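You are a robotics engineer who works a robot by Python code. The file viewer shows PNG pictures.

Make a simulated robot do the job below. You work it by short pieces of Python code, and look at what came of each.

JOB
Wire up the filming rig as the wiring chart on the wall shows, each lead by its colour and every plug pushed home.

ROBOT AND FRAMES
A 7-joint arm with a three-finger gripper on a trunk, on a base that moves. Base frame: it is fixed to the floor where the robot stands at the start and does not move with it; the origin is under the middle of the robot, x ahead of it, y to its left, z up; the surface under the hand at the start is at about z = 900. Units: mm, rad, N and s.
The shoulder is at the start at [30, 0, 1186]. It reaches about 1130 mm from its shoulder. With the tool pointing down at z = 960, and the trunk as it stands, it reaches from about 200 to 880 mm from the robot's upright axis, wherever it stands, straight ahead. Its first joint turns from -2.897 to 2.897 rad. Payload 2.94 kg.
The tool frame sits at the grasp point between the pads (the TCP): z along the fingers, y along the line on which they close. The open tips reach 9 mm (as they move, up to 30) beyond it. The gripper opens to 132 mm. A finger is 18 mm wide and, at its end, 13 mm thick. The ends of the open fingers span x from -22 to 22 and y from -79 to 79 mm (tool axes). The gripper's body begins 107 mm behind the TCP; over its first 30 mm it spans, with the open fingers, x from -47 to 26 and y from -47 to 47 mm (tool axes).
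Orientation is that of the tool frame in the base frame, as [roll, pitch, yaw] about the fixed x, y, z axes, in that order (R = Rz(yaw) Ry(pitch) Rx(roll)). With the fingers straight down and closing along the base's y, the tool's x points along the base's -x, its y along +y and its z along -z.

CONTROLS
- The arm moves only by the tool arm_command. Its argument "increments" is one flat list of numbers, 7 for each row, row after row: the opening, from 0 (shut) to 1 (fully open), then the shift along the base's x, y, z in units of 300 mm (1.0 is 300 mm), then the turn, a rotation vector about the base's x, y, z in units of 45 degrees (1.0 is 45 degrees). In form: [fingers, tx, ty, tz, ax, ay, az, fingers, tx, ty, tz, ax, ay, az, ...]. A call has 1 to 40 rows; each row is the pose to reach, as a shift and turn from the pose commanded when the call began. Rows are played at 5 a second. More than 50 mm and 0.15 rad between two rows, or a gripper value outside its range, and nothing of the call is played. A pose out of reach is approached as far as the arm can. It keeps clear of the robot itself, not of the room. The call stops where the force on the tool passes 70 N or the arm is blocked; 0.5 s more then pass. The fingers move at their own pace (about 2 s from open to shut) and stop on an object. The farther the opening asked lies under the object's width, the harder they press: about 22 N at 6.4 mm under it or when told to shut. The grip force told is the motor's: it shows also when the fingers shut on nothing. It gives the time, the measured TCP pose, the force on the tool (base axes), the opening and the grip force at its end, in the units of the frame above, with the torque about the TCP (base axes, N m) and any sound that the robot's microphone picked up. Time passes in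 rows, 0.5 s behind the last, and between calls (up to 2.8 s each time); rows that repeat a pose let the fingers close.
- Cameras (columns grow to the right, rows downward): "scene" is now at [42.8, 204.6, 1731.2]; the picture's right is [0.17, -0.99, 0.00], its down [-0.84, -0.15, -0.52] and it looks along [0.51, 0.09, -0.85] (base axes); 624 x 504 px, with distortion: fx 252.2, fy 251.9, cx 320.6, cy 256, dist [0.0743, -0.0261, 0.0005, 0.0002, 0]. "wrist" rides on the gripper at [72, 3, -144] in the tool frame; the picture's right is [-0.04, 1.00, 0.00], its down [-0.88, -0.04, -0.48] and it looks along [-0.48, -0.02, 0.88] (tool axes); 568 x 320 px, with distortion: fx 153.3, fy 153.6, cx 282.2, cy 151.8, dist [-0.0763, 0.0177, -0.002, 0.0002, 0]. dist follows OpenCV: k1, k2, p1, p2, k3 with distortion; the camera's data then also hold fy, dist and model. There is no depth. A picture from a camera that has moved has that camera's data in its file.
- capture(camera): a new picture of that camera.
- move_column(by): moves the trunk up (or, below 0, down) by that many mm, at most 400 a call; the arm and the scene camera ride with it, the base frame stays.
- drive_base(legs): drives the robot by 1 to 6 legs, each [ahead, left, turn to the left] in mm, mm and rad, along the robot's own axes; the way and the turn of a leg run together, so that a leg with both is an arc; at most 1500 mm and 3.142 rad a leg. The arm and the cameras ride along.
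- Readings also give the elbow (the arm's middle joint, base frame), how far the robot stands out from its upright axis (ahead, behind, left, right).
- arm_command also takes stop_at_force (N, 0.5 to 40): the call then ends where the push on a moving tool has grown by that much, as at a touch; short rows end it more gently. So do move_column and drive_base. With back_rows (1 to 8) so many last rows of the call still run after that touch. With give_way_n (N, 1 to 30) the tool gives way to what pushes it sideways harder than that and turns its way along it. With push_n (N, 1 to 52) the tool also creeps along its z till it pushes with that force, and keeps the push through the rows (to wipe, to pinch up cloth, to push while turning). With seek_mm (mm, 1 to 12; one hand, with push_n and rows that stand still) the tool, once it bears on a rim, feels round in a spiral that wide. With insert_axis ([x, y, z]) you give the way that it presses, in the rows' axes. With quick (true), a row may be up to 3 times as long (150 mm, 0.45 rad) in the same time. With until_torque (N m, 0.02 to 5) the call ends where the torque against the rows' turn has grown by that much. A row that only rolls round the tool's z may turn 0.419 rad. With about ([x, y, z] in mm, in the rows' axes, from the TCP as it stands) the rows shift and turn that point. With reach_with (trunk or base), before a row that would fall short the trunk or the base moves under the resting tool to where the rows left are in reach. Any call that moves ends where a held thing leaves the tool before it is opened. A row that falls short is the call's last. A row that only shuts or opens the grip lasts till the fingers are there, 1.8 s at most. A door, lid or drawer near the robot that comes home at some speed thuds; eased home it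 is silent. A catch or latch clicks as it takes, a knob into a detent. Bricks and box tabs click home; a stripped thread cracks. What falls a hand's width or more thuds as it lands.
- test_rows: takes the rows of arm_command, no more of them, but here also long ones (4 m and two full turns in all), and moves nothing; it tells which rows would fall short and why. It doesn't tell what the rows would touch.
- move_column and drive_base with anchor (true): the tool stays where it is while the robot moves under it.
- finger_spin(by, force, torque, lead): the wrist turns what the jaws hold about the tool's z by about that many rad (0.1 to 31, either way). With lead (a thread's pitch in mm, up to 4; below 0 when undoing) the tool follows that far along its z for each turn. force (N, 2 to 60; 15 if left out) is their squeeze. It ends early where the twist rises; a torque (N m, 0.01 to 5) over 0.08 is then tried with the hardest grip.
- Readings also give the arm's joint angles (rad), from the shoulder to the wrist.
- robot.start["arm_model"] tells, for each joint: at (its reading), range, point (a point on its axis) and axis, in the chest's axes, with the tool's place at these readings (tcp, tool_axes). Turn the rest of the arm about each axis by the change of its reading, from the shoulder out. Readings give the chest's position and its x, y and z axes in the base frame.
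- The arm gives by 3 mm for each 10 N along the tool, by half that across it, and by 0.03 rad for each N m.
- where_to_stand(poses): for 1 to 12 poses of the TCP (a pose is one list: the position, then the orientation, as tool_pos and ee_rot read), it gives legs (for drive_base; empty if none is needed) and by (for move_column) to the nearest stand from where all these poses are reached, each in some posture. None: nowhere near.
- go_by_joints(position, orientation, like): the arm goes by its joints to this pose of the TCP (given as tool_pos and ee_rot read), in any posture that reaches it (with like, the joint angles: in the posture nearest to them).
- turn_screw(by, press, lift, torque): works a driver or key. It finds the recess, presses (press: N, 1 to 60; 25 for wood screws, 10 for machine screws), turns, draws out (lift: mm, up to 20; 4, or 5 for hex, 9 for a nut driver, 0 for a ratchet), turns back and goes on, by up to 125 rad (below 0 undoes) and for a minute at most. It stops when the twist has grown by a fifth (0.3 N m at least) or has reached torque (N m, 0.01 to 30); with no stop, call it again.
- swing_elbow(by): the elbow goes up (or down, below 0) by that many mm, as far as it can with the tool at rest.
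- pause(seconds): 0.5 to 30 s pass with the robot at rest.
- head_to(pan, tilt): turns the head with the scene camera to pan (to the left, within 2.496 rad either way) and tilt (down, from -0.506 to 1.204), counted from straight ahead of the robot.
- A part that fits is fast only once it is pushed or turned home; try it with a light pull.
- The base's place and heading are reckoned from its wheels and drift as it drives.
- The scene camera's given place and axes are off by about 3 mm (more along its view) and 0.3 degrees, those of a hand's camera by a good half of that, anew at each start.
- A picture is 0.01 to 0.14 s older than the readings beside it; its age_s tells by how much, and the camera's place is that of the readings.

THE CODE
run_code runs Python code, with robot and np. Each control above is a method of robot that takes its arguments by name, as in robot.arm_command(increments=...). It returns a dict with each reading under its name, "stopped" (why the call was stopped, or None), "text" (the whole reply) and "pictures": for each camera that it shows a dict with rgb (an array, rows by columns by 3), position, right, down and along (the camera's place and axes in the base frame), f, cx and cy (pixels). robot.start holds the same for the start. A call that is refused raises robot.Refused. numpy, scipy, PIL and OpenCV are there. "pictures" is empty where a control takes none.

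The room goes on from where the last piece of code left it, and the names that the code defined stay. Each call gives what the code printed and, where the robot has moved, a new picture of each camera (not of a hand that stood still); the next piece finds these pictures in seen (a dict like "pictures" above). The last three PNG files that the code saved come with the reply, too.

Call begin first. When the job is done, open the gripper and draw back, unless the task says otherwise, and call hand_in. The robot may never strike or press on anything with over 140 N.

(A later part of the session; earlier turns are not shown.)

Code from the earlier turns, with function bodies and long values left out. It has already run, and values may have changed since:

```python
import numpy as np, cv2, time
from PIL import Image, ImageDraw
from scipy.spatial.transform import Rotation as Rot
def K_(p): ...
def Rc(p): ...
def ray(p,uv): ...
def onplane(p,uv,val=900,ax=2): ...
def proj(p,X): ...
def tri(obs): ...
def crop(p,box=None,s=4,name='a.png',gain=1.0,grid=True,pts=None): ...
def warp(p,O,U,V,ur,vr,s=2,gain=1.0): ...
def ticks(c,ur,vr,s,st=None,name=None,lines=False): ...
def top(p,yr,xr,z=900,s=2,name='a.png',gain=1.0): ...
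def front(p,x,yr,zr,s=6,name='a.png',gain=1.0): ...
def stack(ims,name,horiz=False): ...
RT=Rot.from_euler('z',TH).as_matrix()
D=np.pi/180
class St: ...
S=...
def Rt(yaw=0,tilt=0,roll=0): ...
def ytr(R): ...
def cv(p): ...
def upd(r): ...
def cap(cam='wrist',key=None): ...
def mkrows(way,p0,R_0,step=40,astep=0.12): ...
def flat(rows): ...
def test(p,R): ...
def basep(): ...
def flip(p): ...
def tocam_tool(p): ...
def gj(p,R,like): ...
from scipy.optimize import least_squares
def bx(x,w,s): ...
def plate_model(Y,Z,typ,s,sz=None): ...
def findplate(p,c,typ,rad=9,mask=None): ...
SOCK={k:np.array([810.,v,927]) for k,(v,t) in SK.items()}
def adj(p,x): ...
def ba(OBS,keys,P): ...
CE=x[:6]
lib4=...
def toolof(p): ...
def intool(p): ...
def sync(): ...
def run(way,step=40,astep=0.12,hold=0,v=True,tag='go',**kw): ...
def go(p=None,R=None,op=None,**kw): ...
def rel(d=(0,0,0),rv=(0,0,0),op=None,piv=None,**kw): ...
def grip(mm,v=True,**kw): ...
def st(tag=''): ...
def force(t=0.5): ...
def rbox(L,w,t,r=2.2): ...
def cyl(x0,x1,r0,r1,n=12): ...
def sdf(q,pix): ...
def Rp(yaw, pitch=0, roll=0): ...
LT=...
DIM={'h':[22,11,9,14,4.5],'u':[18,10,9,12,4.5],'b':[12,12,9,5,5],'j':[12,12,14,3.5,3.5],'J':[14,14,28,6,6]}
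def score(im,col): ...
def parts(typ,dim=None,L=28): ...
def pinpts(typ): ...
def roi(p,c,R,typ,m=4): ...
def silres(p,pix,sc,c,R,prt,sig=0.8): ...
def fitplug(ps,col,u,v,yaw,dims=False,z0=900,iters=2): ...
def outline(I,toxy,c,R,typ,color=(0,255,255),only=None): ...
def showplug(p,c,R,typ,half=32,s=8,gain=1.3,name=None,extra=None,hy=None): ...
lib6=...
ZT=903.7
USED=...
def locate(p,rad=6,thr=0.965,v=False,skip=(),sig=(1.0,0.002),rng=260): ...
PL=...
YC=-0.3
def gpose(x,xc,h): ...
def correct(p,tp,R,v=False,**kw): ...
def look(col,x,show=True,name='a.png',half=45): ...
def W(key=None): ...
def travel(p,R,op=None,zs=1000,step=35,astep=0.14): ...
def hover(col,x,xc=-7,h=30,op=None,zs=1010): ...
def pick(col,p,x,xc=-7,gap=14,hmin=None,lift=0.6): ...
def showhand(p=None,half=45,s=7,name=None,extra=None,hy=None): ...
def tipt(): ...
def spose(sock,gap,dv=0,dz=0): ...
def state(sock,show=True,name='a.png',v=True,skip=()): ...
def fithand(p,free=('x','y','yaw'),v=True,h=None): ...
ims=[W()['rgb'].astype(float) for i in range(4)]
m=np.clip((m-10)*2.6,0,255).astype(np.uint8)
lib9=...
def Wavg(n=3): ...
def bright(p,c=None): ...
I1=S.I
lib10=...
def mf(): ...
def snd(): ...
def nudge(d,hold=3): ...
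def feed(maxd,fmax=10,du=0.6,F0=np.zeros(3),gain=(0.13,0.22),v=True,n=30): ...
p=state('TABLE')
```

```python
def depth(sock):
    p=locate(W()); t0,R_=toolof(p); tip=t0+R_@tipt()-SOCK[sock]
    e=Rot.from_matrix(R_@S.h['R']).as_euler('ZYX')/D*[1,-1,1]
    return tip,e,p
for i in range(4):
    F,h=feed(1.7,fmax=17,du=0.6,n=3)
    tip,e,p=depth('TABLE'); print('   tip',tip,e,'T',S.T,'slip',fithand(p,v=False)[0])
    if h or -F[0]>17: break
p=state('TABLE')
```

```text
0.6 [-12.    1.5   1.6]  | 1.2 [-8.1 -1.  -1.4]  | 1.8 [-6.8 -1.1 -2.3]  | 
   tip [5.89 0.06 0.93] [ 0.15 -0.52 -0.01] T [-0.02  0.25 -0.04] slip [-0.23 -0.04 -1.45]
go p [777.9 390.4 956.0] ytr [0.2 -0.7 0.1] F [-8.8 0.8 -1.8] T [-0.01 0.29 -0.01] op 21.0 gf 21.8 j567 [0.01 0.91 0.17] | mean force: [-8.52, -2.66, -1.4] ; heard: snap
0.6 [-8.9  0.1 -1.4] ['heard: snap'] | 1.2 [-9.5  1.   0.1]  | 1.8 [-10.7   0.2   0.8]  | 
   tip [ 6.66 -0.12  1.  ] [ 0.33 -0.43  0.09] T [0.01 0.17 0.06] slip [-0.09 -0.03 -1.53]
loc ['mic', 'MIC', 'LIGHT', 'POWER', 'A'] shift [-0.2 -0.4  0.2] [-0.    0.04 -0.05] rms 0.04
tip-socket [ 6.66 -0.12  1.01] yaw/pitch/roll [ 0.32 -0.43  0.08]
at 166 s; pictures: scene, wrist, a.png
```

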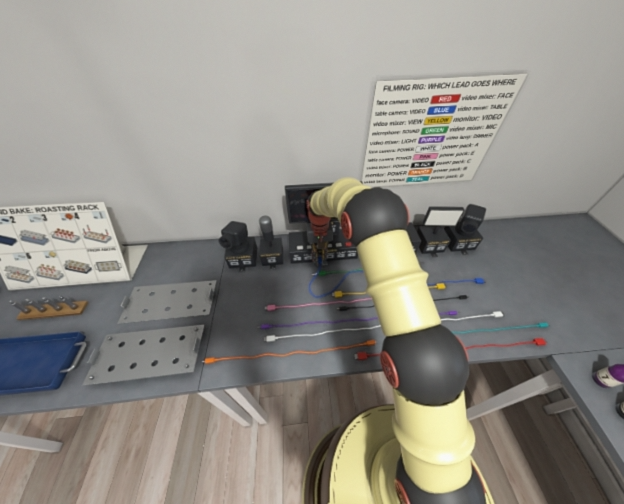

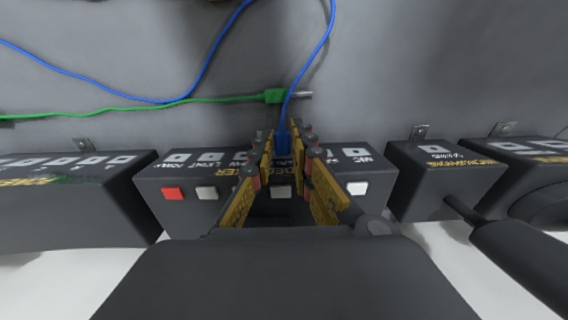

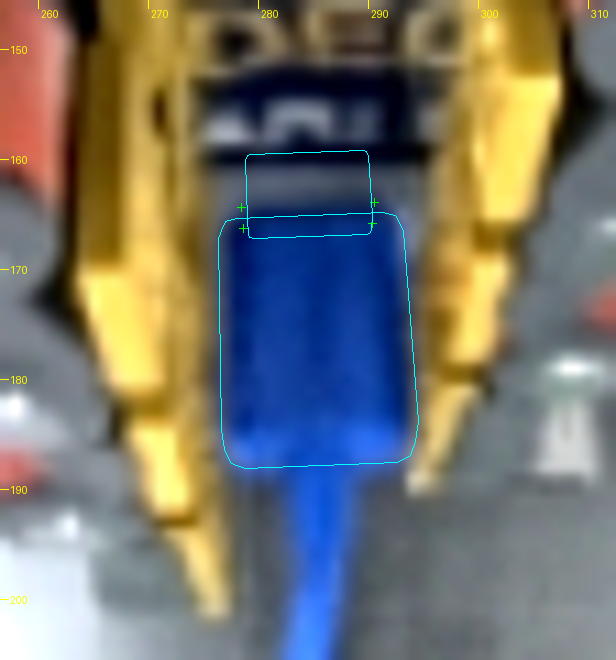

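```python
def unload(n=10,tol=0.9):
    F=force()
    for i in range(n):
        if np.abs(F).max()<tol: break
        F=nudge(np.clip(F*[0.25,0.15,0.22],-1.5,1.5))
    return F
print(unload()); tip,e,p=depth('TABLE'); print(tip,e)
grip(34)
USED.add('TABLE')
rel([-8,0,45],step=15)
def fitsock(ps,col,sock,free=('x',),v=True):
    if isinstance(ps,dict): ps=[ps]
    typ=LT[col]; c0=SOCK[sock]+[-13.5,0,0]; dat=[]
    for p in ps:
        q=dict(p); q['op']=None
        pix=roi(q,c0+[-2,0,0],Rp(0),typ,5); dat.append((p,pix,score(p['rgb'][pix[:,1],pix[:,0]],col)))
    prt=parts(typ)[:2]
    def un(x):
        d=dict(x=0,y=0,z=0,yaw=0,pitch=0,roll=0); d.update(zip(free,x)); R=Rp(d['yaw'],d['pitch'],d['roll'])
        return SOCK[sock]+np.array([d['x'],d['y'],d['z']])-R@[13.5,0,0],R
    r=least_squares(lambda x:np.concatenate([silres(p,pix,sc,*un(x),prt) for p,pix,sc in dat]),np.zeros(len(free))-1e-3,max_nfev=30)
    if v: print(col,sock,{k:round(float(a),2) for k,a in zip(free,r.x)},'e %.2f'%np.std(r.fun))
    return r.x,un(r.x)
grip(70)
p1=locate(Wavg(3),v=True); x,(c,R)=fitsock(p1,'blue','TABLE',('x','y','yaw'))
go([745,389,985],Rt(0,25),step=15)
p2=locate(Wavg(3),v=True); fitsock(p2,'blue','TABLE',('x','y','yaw'))
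x,(c,R)=fitsock([p1,p2],'blue','TABLE',('x','y','z','yaw','pitch'))
stack([showplug(q,c,R,'h',half=30,s=10,gain=1.6) for q in(p1,p2)],'a.png',True); print(S.r['joint angles'])
```

```text
[ 0.75 -0.65 -0.45]
[ 6.67 -0.13  1.01] [0.25 0.14 0.04]
grip p [778.2 390.4 955.4] ytr [0.3 -0.1 -0.1] F [0.1 -0.9 0.0] T [0.02 -0.03 0.00] op 34.0 gf 0.1 j567 [0.00 0.89 0.17] | mean force: [0.3, 0.09, -0.21]
rel p [769.9 389.1 1002.6] ytr [0.3 -0.1 -0.1] F [-0.4 -0.8 -0.2] T [-0.03 0.04 -0.03] op 34.4 gf 0.1 j567 [0.00 0.95 0.17] | 
grip p [770.0 389.3 1002.9] ytr [0.3 -0.2 -0.2] F [0.3 -0.6 -0.3] T [-0.03 0.01 0.00] op 70.1 gf 0.1 j567 [0.00 0.95 0.17] | mean force: [0.16, 0.15, 0.26]
loc ['mic', 'POWER'] shift [ 0.3 -0.1 -0.1] [0.01 0.01 0.  ] rms 0.00
blue TABLE {'x': -2.48, 'y': 0.32, 'yaw': 0.03} e 0.19
go p [744.9 388.3 988.1] ytr [-0.1 25.3 0.3] F [-0.7 -0.3 0.6] T [0.01 0.03 -0.02] op 70.1 gf 0.0 j567 [-0.33 0.27 0.52] | 
loc ['mic', 'POWER', 'A', 'monV', 'monP'] shift [0.1 0.3 0.6] [ 0.02 -0.08 -0.  ] rms 0.06
blue TABLE {'x': -2.95, 'y': -0.12, 'yaw': -0.21} e 0.18
blue TABLE {'x': -2.35, 'y': 0.1, 'z': 0.51, 'yaw': -0.11, 'pitch': 4.9} e 0.18
[-0.216, 0.295, 0.508, 1.644, -0.328, 0.271, 0.517]
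at 178 s; pictures: scene, wrist, a.png
```

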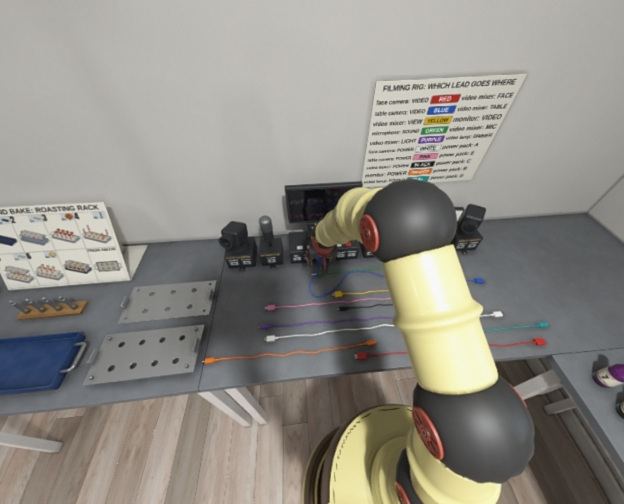

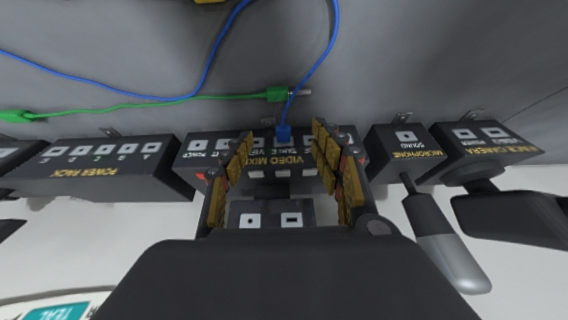

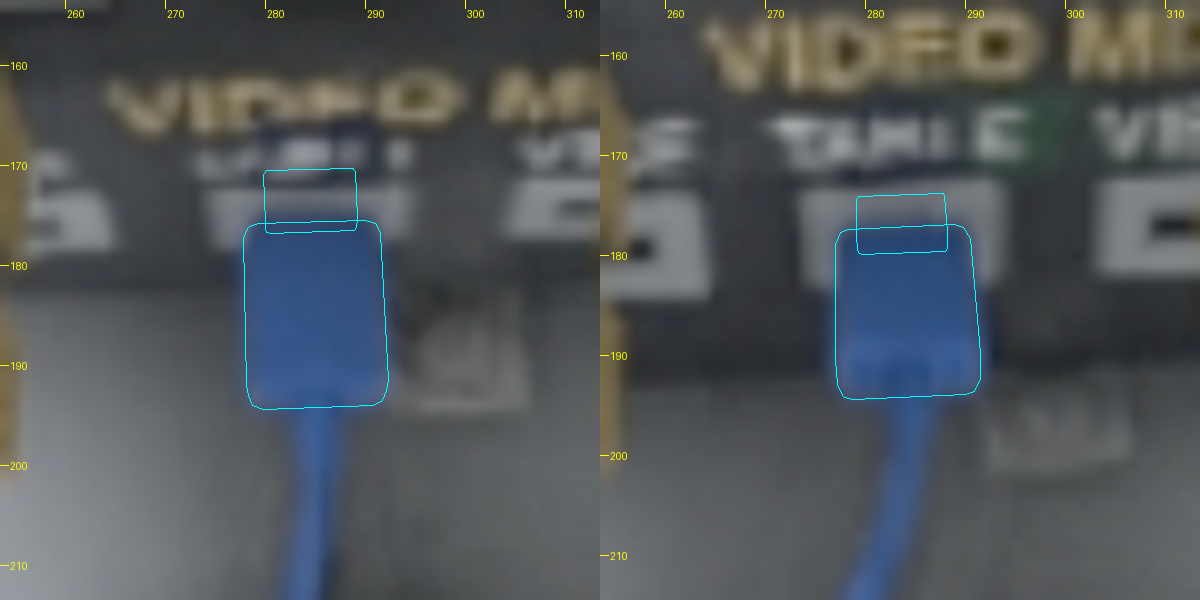

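```python
go([700,389,1060],Rt(0,15),step=20)
upd(robot.move_column(by=-170,anchor=True)); st(); print(S.r['trunk travel left (down, up)'],S.r['joint angles']); sync()
TAU=32
def regpose(sock,gap,xc=-8.0,zc=26.0,tau=TAU,dz=0):
    R=Rt(0.06,tau); c=SOCK[sock]+[-13.5-gap,0,dz]
    return c-R@np.array([xc,YC,zc]),R
tp,R=regpose('TABLE',2.4,dz=-0.5)
go(tp-35*R[:,2],R,op=34,step=20)
p=locate(Wavg(3),v=True); x,(c,Rr)=fitsock(p,'blue','TABLE',('x','y','yaw'))
correct(p,tp-12*R[:,2],R,step=10,v=True)
p=locate(Wavg(3),v=True); x,(c,Rr)=fitsock(p,'blue','TABLE',('x','y','yaw'))
showplug(p,c,Rr,'h',half=40,s=8,gain=1.6,name='a.png'); print(S.r['joint angles'])
```

```text
go p [698.2 390.4 1060.7] ytr [0.1 15.1 0.0] F [-0.2 -0.3 0.0] T [0.03 -0.04 -0.02] op 70.1 gf 0.0 j567 [-0.10 0.59 0.29] | 
 p [699.6 389.9 1060.1] ytr [0.1 15.1 0.0] F [-0.6 0.2 0.1] T [-0.01 0.03 0.02] op 70.1 gf 0.0 j567 [-0.07 0.95 0.25] | 
[-78.0, 462.0] [-0.222, 0.115, 0.276, 1.539, -0.066, 0.951, 0.253]
go p [745.8 388.0 982.4] ytr [-0.1 32.1 0.1] F [-0.5 -0.4 0.1] T [0.01 -0.01 -0.03] op 34.3 gf 0.1 j567 [-0.29 0.43 0.46] | 
loc ['mic', 'MIC', 'LIGHT', 'POWER', 'A', 'monV', 'monP'] shift [-0.3 -1.1  0.1] [-0.03 -0.03  0.01] rms 0.03
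blue TABLE {'x': -3.1, 'y': -0.11, 'yaw': -0.55} e 0.21
go p [758.5 389.0 961.7] ytr [0.0 32.1 0.1] F [-0.6 -0.3 0.1] T [-0.00 0.02 -0.02] op 34.3 gf 0.2 j567 [-0.31 0.40 0.48] | 
loc ['mic', 'MIC', 'LIGHT', 'POWER', 'A'] shift [-0.2 -1.9  0.3] [ 0.01  0.11 -0.07] rms 0.02
blue TABLE {'x': -3.49, 'y': -0.28, 'yaw': -0.76} e 0.24
[-0.227, 0.119, 0.45, 1.641, -0.309, 0.398, 0.48]
at 185 s; pictures: scene, wrist, a.png
```

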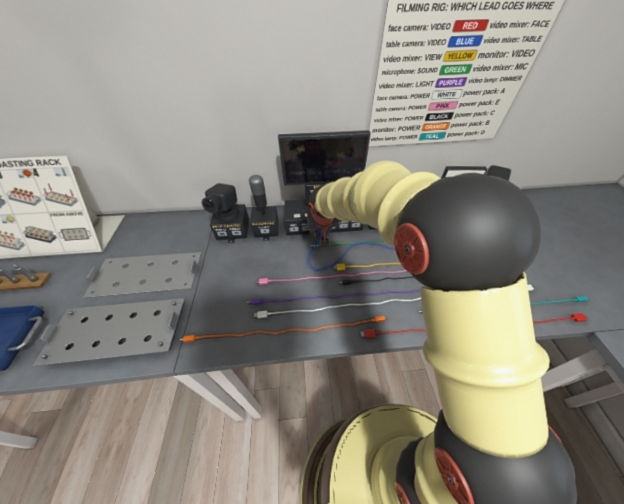

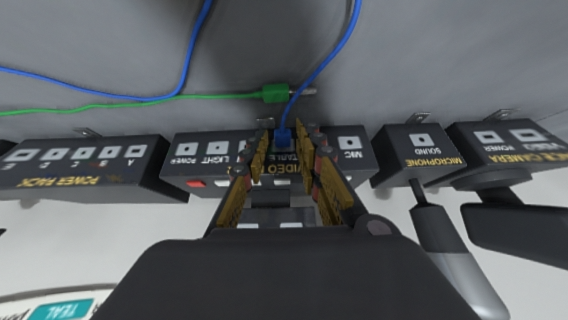

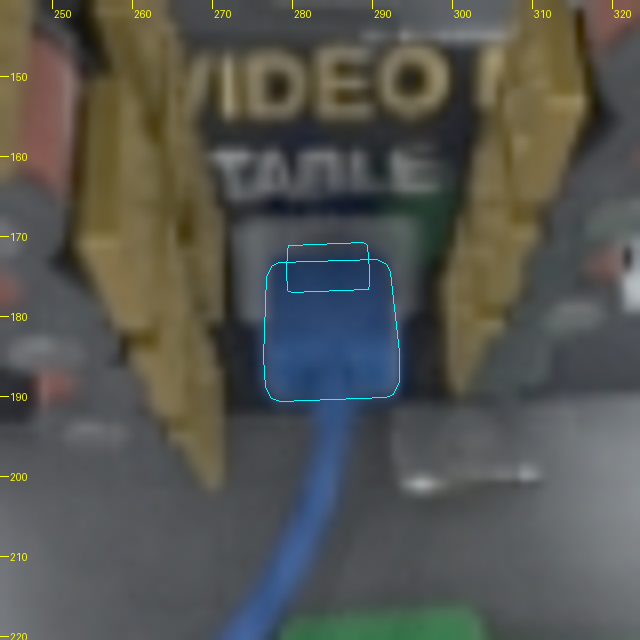

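```python
tp,R=regpose('TABLE',2.3,dz=-0.8)
correct(p,tp,R,step=3,stop_at_force=3,v=True)
p=locate(Wavg(2)); t0,R_=toolof(p); print('err',t0-tp)
correct(p,tp,R,step=3)
grip(0,hold=2); print(unload())
p=locate(Wavg(3),v=True); t0,R_=toolof(p)
x,(c,Rr)=fitsock(p,'blue','TABLE',('z','y','yaw'))
c=SOCK['TABLE']+[-15.8,0,-0.8]
S.h=dict(col='blue',typ='h',c=R_.T@(c-t0),R=R_.T@Rp(0.06,3)); print(S.h['c']); fithand(p)
I1=showhand(bright(p),half=28,hy=30,s=11)
for i in range(4):
    F,h=feed(2.3,fmax=17,du=0.8,n=3)
    tip,e,p=depth('TABLE'); print('   tip',tip,e,'T',S.T,'slip',fithand(p,v=False)[0])
    if -F[0]>17: break
p=state('TABLE',name=None); stack([I1,S.I],'a.png',True)
```

```text
go p [764.8 388.7 949.0] ytr [0.0 32.1 0.1] F [0.0 -0.6 -1.0] T [-0.03 -0.02 0.02] op 34.3 gf 0.1 j567 [-0.32 0.38 0.49] | 
err [-0.63 -0.82 -1.27]
grip p [764.9 389.6 951.3] ytr [-0.0 32.4 -0.1] F [-0.5 -0.0 -0.1] T [-0.01 0.00 0.00] op 21.2 gf 21.8 j567 [-0.33 0.38 0.50] | mean force: [-0.14, 0.15, -0.1]
[-0.39  0.7   0.04]
loc ['mic', 'MIC', 'LIGHT', 'POWER', 'A'] shift [ 0.1  0.5 -0.8] [-0.02  0.01 -0.  ] rms 0.02
blue TABLE {'z': -2.34, 'y': -0.59, 'yaw': -0.08} e 0.31
[-7.5  -0.08 26.27]
hand fit {'x': np.float64(0.51), 'y': np.float64(-0.54), 'yaw': np.float64(-0.03)} e 0.34
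0.8 [-2.9 -1.5  1.5]  | 1.6 [-5.5  0.   1.1]  | 2.4 [-5.7 -1.   1. ]  | 
   tip [6.69 0.07 0.35] [-0.12  2.73 -0.1 ] T [-0.04  0.06 -0.07] slip [ 0.54 -0.54 -0.07]
0.8 [-7.9 -1.6  1.6]  | 1.6 [-8.7  0.6 -0.2]  | 2.4 [-10.7  -0.3   0. ]  | 
   tip [ 8.44  0.05 -0.29] [-0.14  2.49 -0.12] T [ 0.03  0.2  -0.06] slip [ 0.33 -0.51  0.19]
0.8 [-14.   -0.5   1.9]  | 1.6 [-16.7   1.7   1.1]  | 2.4 [-19.9  -0.    1.5]  | 
   tip [7.74 0.11 0.31] [-0.06  2.08 -0.11] T [ 0.04  0.33 -0.04] slip [ 0.36 -0.55 -0.26]
loc ['mic', 'MIC', 'LIGHT', 'POWER', 'A', 'monV'] shift [-0.4 -0.7  0.1] [ 0.2   0.   -0.01] rms 8.46
tip-socket [7.72 0.22 0.39] yaw/pitch/roll [-0.09  2.26 -0.13]
at 199 s; pictures: scene, wrist, a.png
```

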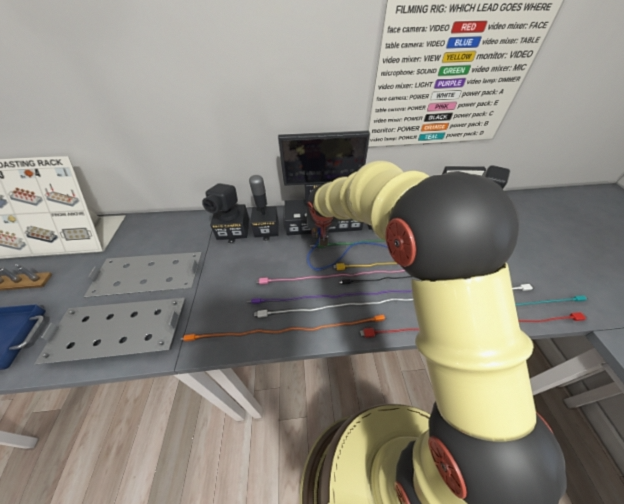

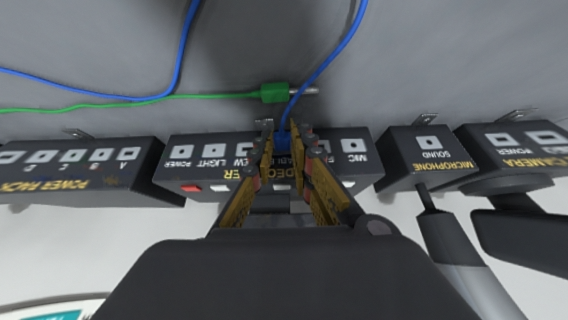

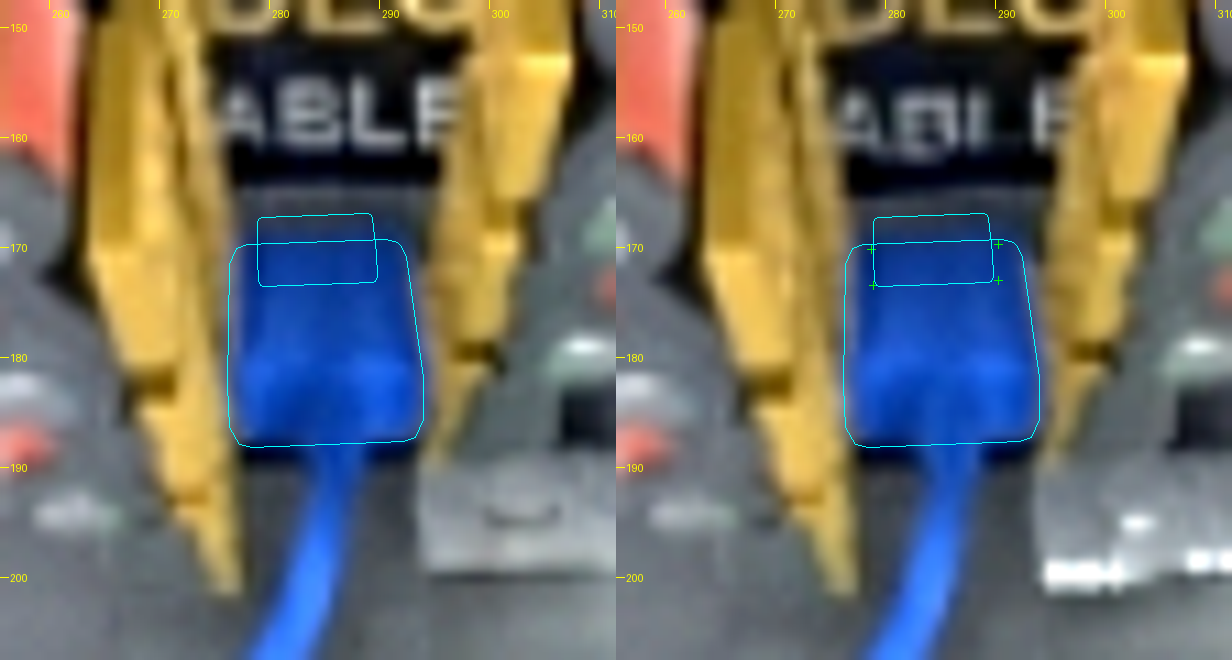

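```python
lib6=lib6.replace("""    q=adj(p,r.x); q['n']=len(o)""","""    while len(o)>2 and np.abs(r.fun[6:]).max()>4:
        k=np.argmax(np.abs(r.fun[6:]))//2; o.pop(k); X=np.delete(X,k,0); U=np.delete(U,k,0)
        r=least_squares(f,np.zeros(6),x_scale=[1,1,1,.003,.003,.003],loss='soft_l1')
    q=adj(p,r.x); q['n']=len(o)""").replace("if r and r[2]>thr:","if r and r[2]>thr and np.abs(r[0]-c).max()<rad+1:")
open('lib6.py','w').write(lib6); exec(lib6)
print(unload()); tip,e,p=depth('TABLE'); print('home',tip,e)
def pull(maxd=16,fmax=25,du=0.8,v=True,gain=(0.13,0.2)):
    u0=S.cp[0]; F=force(); pk=0
    while u0-S.cp[0]<maxd:
        lat=np.clip([F[1]*gain[0],F[2]*gain[1]],-.6,.6)*(np.abs(F[1:])>0.7)
        F=nudge([-du,lat[0],lat[1]]); s=snd(); pk=max(pk,F[0])
        if v: print('%.1f'%(u0-S.cp[0]),np.round(F,1),s if s else '',end=' | ')
        if F[0]>fmax or S.r['stopped']: break
    print('peak',pk)
pull(13)
p=state('TABLE'); fithand(p)
```

```text
[-0.82 -0.47 -0.04]
home [7.68 0.13 0.39] [-0.08  2.8  -0.03]
0.8 [ 2.1  1.7 -0.2]  | 1.6 [ 4.7 -0.5  0.2]  | 2.4 [ 5.  -0.3  0. ]  | 3.2 [ 7.6 -1.2  0.2]  | 4.0 [ 9.1  0.2 -0.2]  | 4.8 [ 8.8  0.6 -0.3]  | 5.6 [ 8.8 -0.9 -0.1]  | 6.4 [ 8.4 -1.4  0.1]  | 7.2 [ 8.8 -1.9 -0.1]  | go p [758.0 390.6 951.4] ytr [0.0 32.3 -0.0] F [-1.9 0.2 0.1] T [-0.01 0.06 -0.02] op 21.2 gf 22.2 j567 [-0.34 0.37 0.51] | mean force: [0.3, -0.19, -0.28] ; heard: pop
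8.0 [ 0.2 -0.3 -0.3] ['heard: pop'] | 8.8 [-0.3 -0.3  0.8]  | 9.6 [-0.4  0.2  0. ]  | 10.4 [-0.  -0.5  0. ]  | 11.2 [-0.1  0.2  0.5]  | 12.0 [-0.   0.1  0.2]  | 12.8 [ 0.  -0.1 -0.2]  | 13.6 [-0.1 -0.1 -0. ]  | peak 9.061050094823168
loc ['mic', 'MIC', 'LIGHT', 'POWER', 'A'] shift [ 0.4 -1.3 -0. ] [ 0.01 -0.01 -0.12] rms 0.05
tip-socket [-6.05  0.34  0.9 ] yaw/pitch/roll [-0.    3.09 -0.03]
hand fit {'x': np.float64(0.7), 'y': np.float64(-0.53), 'yaw': np.float64(-0.2)} e 0.28
at 221 s; pictures: scene, wrist, a.png
```

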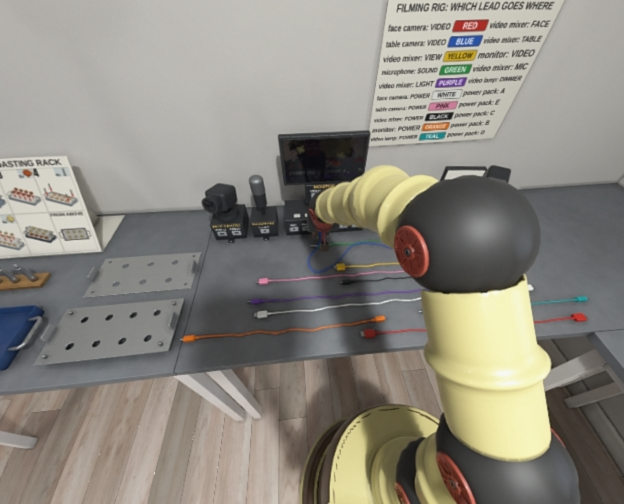

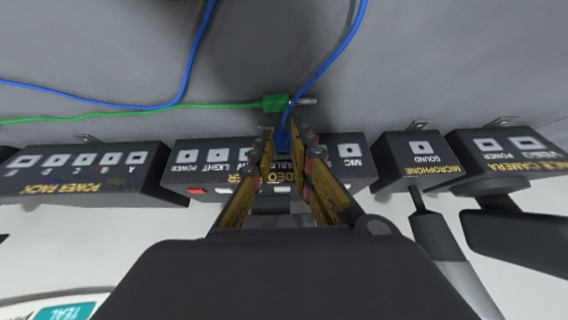

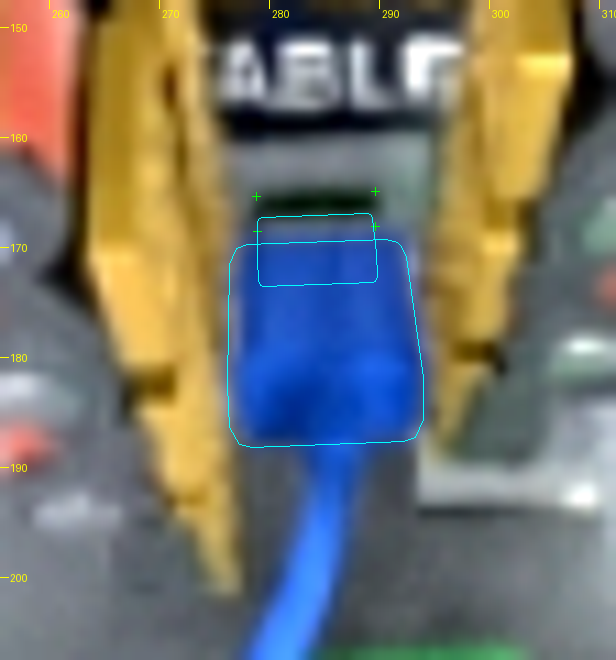

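```python
USED.discard('TABLE')
S.h['c']=S.h['c']+S.cR.T@np.array([0,-0.1,-0.35])
Rk=S.cR.copy()
def spose(sock,gap,dv=0,dz=0,pitch=0):
    R=Rp(0.06,pitch)@S.h['R'].T
    return SOCK[sock]+[-gap,dv,dz]-R@tipt(),R
tp,R=spose('tcV',25,pitch=2)
run([(S.cp+[-40,0,20],Rk,0),(np.array([700,300,1080]),Rk,0),(np.array([690,0,1100]),R,0),(np.array([690,-190,1020]),R,0)],step=20)
run([(tp+[-15,0,10],R,0),(tp,R,0)],step=10,stop_at_force=6)
p=state('tcV',name=None); fithand(p); I1=S.I
sc=cap('scene'); stack([I1,crop(sc,(380,110,560,260),5,None,gain=1.3)],'a.png',True); print(S.r['joint angles'])
```

```text
go p [689.4 -190.2 1019.6] ytr [-0.2 31.2 0.3] F [-0.9 0.3 -0.5] T [-0.03 -0.05 -0.04] op 21.2 gf 21.8 j567 [0.52 0.83 -1.06] | 
go p [733.7 -217.9 951.3] ytr [-0.2 31.2 0.3] F [-0.2 -1.1 -0.2] T [-0.00 0.02 0.00] op 21.2 gf 21.6 j567 [0.54 0.78 -1.08] | 
loc ['Dd', 'E', 'dim', 'lampP'] shift [ 0.6  0.1 -0.8] [-0.02  0.07 -0.06] rms 0.03
tip-socket [-25.38  -0.19  -0.95] yaw/pitch/roll [-0.21  1.9   0.28]
hand fit {'x': np.float64(1.77), 'y': np.float64(-0.57), 'yaw': np.float64(-1.15)} e 0.29
[0.764, 0.513, 0.342, 1.161, 0.536, 0.784, -1.079]
at 234 s; pictures: scene, wrist, a.png
```

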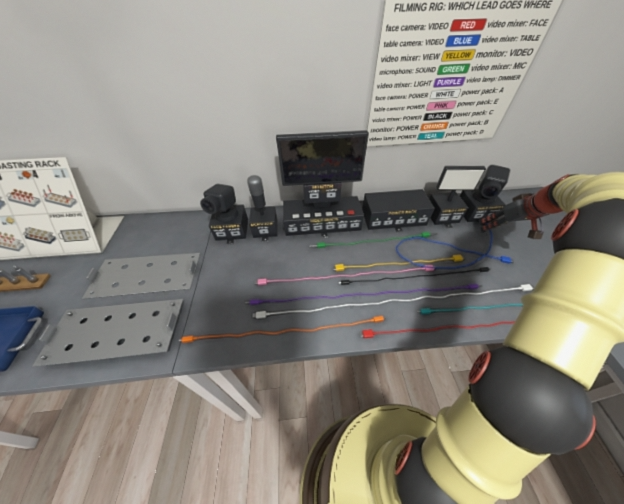

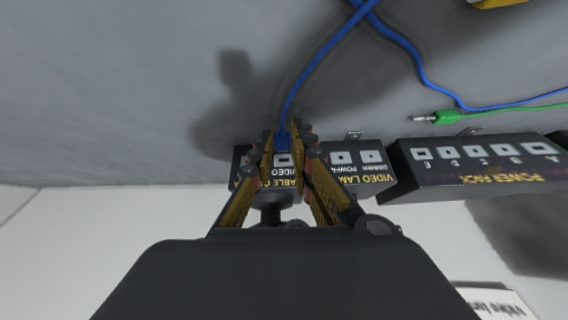

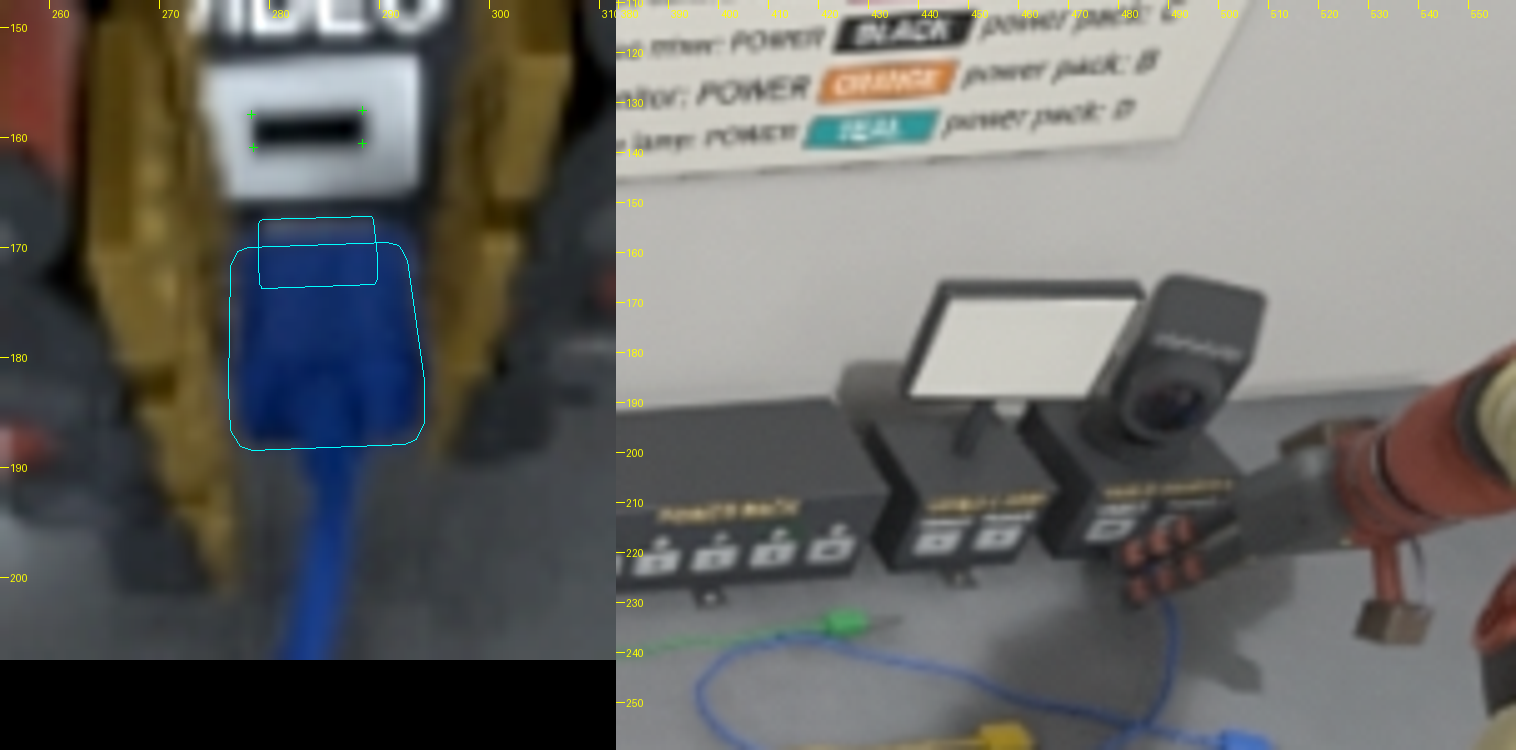

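```python
lib11=r'''
def depth(sock):
    p=locate(W(),skip=(sock,)); t0,R_=toolof(p); tip=t0+R_@tipt()-SOCK[sock]
    e=Rot.from_matrix(R_@S.h['R']).as_euler('ZYX')/D*[1,-1,1]
    if p.get('n',0)<2: print('few plates',p.get('n',0))
    return tip,e,p
def unload(n=10,tol=0.9):
    F=force()
    for i in range(n):
        if np.abs(F).max()<tol: break
        F=nudge(np.clip(F*[0.25,0.15,0.22],-1.5,1.5))
    return F
def align(sock,gap=3,dv=0,dz=0,pitch=0,yaw=0.06,n=3,tol=0.35):
    for i in range(n):
        tip,e,p=depth(sock); err=tip-[-gap,dv,dz]; ee=e-[yaw,pitch,0]
        if np.abs(err[1:]).max()<tol and abs(err[0])<1.0 and np.abs(ee).max()<0.45: break
        R=Rp(yaw,pitch)@S.h['R'].T; tp=SOCK[sock]+[-gap,dv,dz]-R@tipt()
        r=correct(p,tp,R,step=4,hold=1,**({'stop_at_force':6} if abs(err[0])>4 else {}))
        if r['odd']: break
    else: tip,e,p=depth(sock)
    print('aligned',tip,e)
def insert(sock,fmax=19,du=0.7,missF=11,n=70,approach=True):
    if approach:
        r=rel([10,0,0],step=0.6,stop_at_force=3,v=False)
    F=force(); tip,e,p=depth(sock); print('contact',tip,F); heard=snd() if approach else []; log=''
    heard=[l for l in r['text'].split('\n') if 'heard' in l] if approach else []
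    for i in range(n):
        lat=np.clip([F[1]*.13,F[2]*.22],-.6,.6)*(np.abs(F[1:])>0.5)
        F=nudge([du,lat[0],lat[1]]); s=snd(); heard+=s
        if i%2 or s or -F[0]>min(fmax,missF):
            tip,e,p=depth(sock); log+='%.1f:(%.0f %.0f %.0f)%s '%(tip[0],*F,'SND' if s else '')
        if -F[0]>missF and tip[0]<1.2: log+='MISS'; break
        if -F[0]>fmax or S.r['stopped']: break
    print(log); print('end',tip,e,'F',F,'T',S.T,heard); S.heard=heard
    return tip
'''
open('lib11.py','w').write(lib11); exec(lib11)
lib4=lib4.replace("if v or odd or 'sound' in r['text'] or 'heard' in r['text']: st(tag)","if v or (odd and not ('stop_at_force' in kw and 'as much as was asked' in r['text'])) or 'heard' in r['text']: st(tag)")
open('lib4.py','w').write(lib4); exec(lib4)
align('tcV',3,pitch=2)
p=state('tcV',name=None); I1=S.I
tip=insert('tcV')
p=state('tcV',name=None); fithand(p); stack([I1,S.I],'a.png',True)
```

```text
aligned [-3.72  0.74  0.06] [ 0.12  1.93 -0.04]
loc ['Dd', 'E', 'dim', 'lampP'] shift [ 0.7  0.2 -0.4] [0.   0.08 0.04] rms 0.04
tip-socket [-3.72  0.74  0.05] yaw/pitch/roll [ 0.12  1.93 -0.04]
contact [ 0.42  1.19 -0.42] [-1.09 -0.24 -0.36]
go p [767.1 -218.2 952.0] ytr [0.2 30.9 0.1] F [-8.7 0.7 1.3] T [0.06 0.16 0.02] op 21.2 gf 22.0 j567 [0.49 0.81 -1.01] | mean force: [-8.62, -1.81, 1.19] ; heard: snap
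0.8:(-3 -0 0) 1.4:(-4 -0 1) 3.1:(-7 -1 -1) 2.9:(-8 0 -1) 3.9:(-10 -0 -0) 4.2:(-11 -0 1) 6.1:(-9 1 -0) 7.6:(-9 1 1)SND 7.6:(-9 1 -0) 8.0:(-12 -0 -0) 8.0:(-15 0 1) 8.2:(-18 -1 -0) 8.2:(-18 -1 -0) 8.5:(-20 -1 0) 
end [ 8.55  0.11 -0.38] [0.2  1.   0.05] F [-19.76  -0.99   0.02] T [-0.02  0.33  0.02] ['heard: snap']
loc ['Dd', 'E', 'dim', 'lampP'] shift [-0.1 -0.7  0.1] [-0.    0.01  0.01] rms 0.03
tip-socket [ 8.54  0.11 -0.38] yaw/pitch/roll [0.2  1.   0.05]
hand fit {'x': np.float64(0.96), 'y': np.float64(-0.57), 'yaw': np.float64(-0.97)} e 0.34
at 261 s; pictures: scene, wrist, a.png
```

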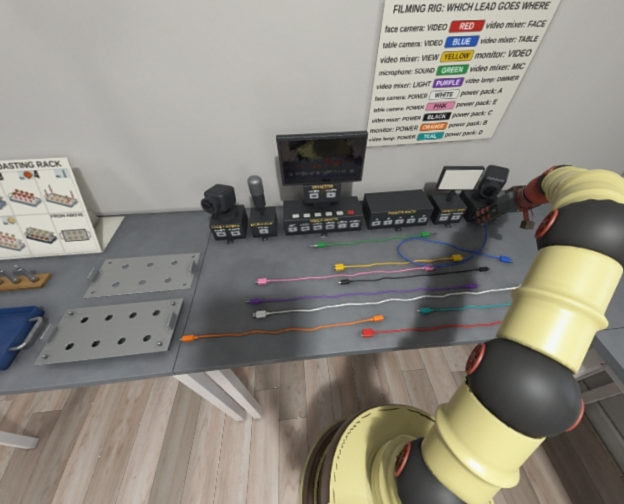

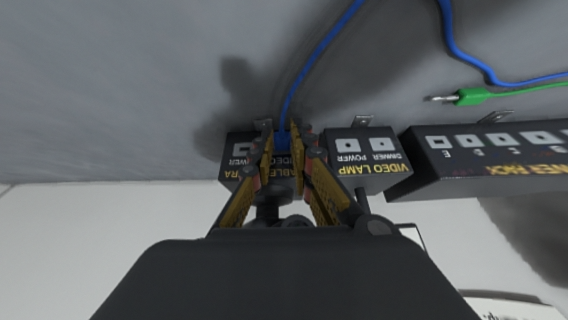

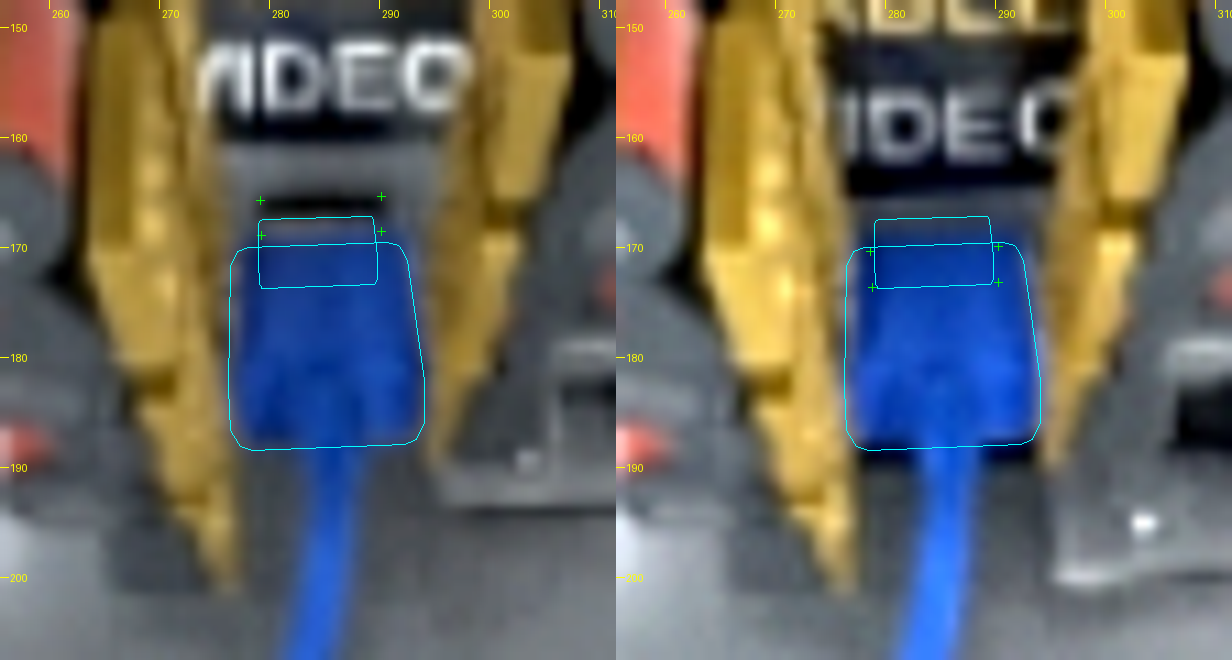

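```python
lib12=r'''
try: DONE
except NameError: DONE={}
def release(sock,gap=9,back=45):
    F=unload(); tip,e,p=depth(sock); print('unloaded',F,tip)
    h=S.h; grip(DIM[h['typ']][0]+gap+.5,v=False,hold=1)
    USED.add(sock); DONE[sock]=h['col']
    r=rel(-back*S.cR[:,2]+[-3,0,0],step=6,v=False,stop_at_force=4)
    if r['stopped']: st('RETREAT STOPPED')
    p=locate(Wavg(3)); x,(c,R)=fitsock(p,h['col'],sock,('x','y','yaw'))
    S.I=showplug(p,c,R,h['typ'],half=30,s=8,gain=1.5); return p
def survey(name='a.png',yr=(800,-400),xr=(830,340),s=1.3,head=None):
    sc=cap('scene'); return sc,top(sc,yr,xr,ZT+3,s,name,gain=1.15)
'''
open('lib12.py','w').write(lib12); exec(lib12)
release('tcV'); S.I.save('b.png')
go([660,-200,1060],Rt(0,20),step=25)
go([650,-60,1080],Rt(0,0),op=132,step=25)
p=W('o1'); top(p,(330,-400),(830,430),ZT+3,2,'a.png',gain=1.2)
```

```text
unloaded [-0.    0.58  0.13] [ 8.66  0.18 -0.4 ]
blue tcV {'x': -2.2, 'y': -0.72, 'yaw': -0.9} e 0.24
go p [658.9 -200.7 1060.8] ytr [0.0 20.2 -0.1] F [-0.1 -0.8 0.6] T [0.00 -0.02 0.01] op 30.4 gf 0.0 j567 [0.28 1.08 -0.88] | 
go p [650.0 -61.4 1079.1] ytr [0.1 -0.3 -0.3] F [0.3 0.1 0.5] T [0.05 -0.01 -0.01] op 131.5 gf 0.0 j567 [-0.01 1.37 -0.53] |
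at 277 s; pictures: scene, wrist, b.png, a.png
```

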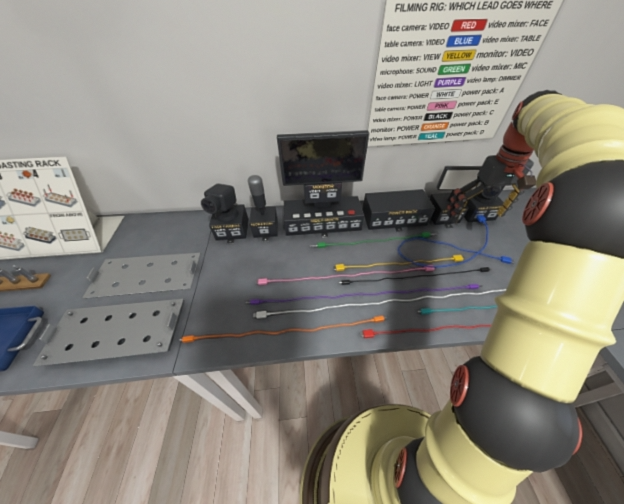

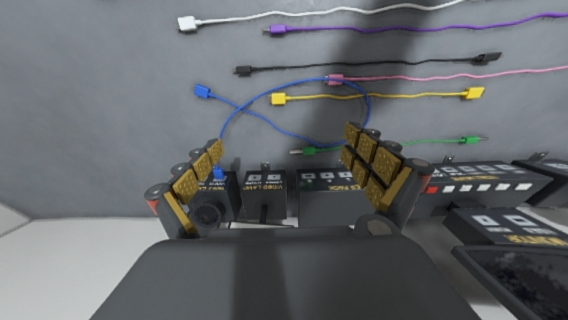

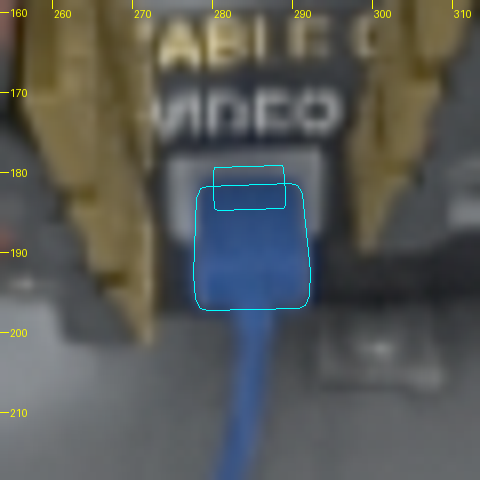

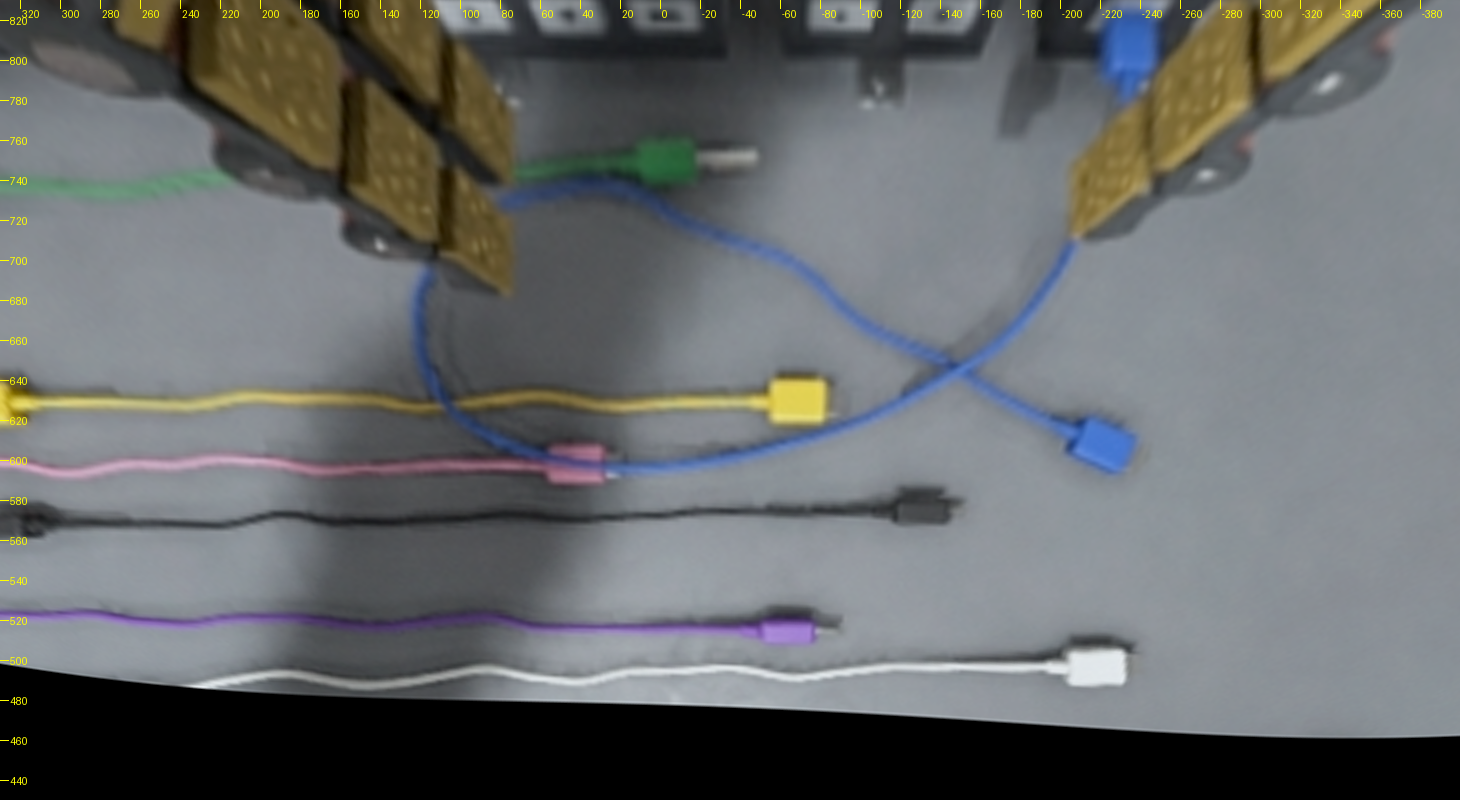

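```python
p,x=hover('green',np.array([734.3,383.7,92.4]),zs=1050)
```

```text
plug [734.85 384.54  91.99] e 0.21 in tool [-10.11  -0.85  48.34] dyaw -0.6
at 281 s; pictures: scene, wrist, a.png
```

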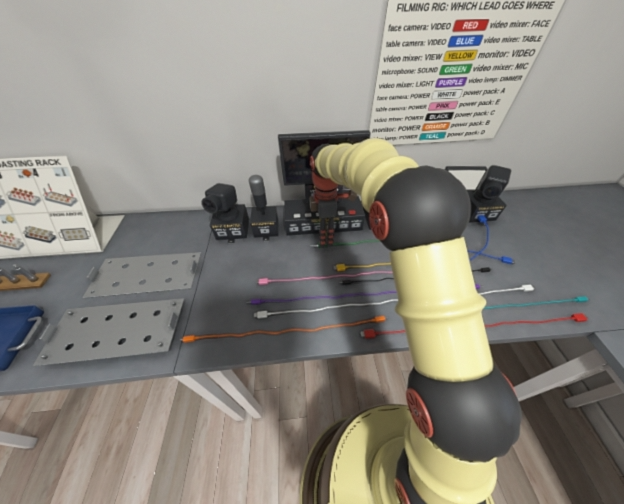

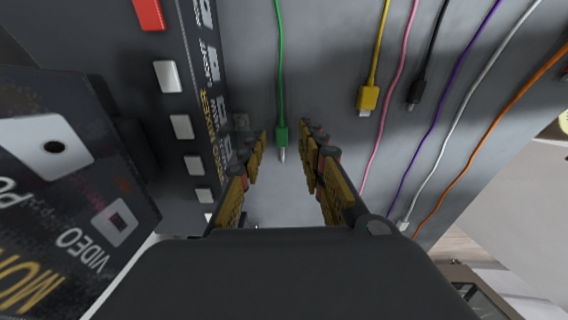

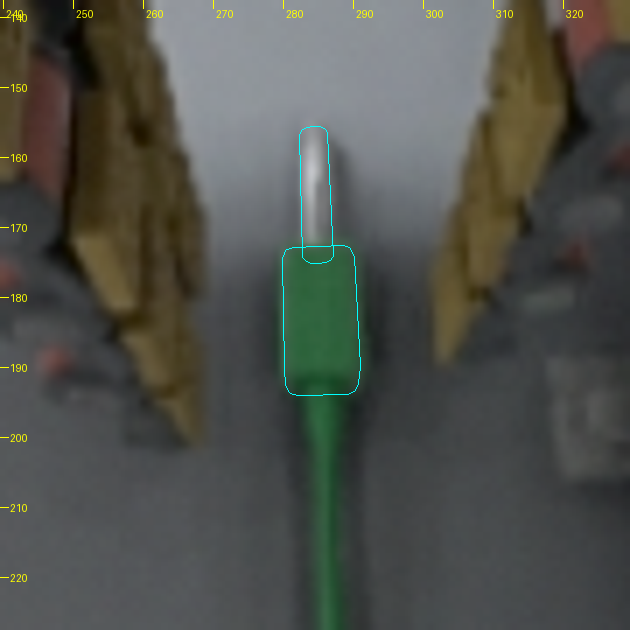

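```python
pick('green',p,x,xc=-9.8)
# microphone silhouette edges -> axis and radius
def edge(pk,uv):
    d=ray(PL[pk],uv)[0]; return PL[pk]['position'][:2],d[:2]/np.linalg.norm(d[:2])
E=[('r4',(226.3,135),1),('r4',(251,135),-1),('r5',(323.5,128),1),('r5',(345.5,128),-1),('m1',(119.5,75),1)]
A=[];b=[]
for pk,uv,sg in E:
    o,d=edge(pk,uv); n=np.array([-d[1],d[0]]); A.append([n[0],n[1],sg]); b.append(n@o)
print(np.linalg.lstsq(np.array(A),np.array(b),rcond=None)[0])
```

```text
plug [734.69 384.91  92.35] e 0.21 in tool [-10.48   0.09  33.7 ] dyaw 0.2
touch at h 0.1
plug [733.86 384.18  92.02] e 0.25 in tool [-8.27  0.79 19.5 ] dyaw -0.0
grip p [735.5 376.8 930.8] ytr [92.0 0.1 -0.1] F [-0.2 -0.9 0.3] T [-0.00 0.03 0.00] op 15.4 gf 22.6 j567 [0.00 1.08 -1.44] | mean force: [0.17, 0.03, -0.03]
in hand [-8.53 -0.3  20.05]
[848.85 586.39  22.31]
at 288 s; pictures: scene, wrist, a.png
```

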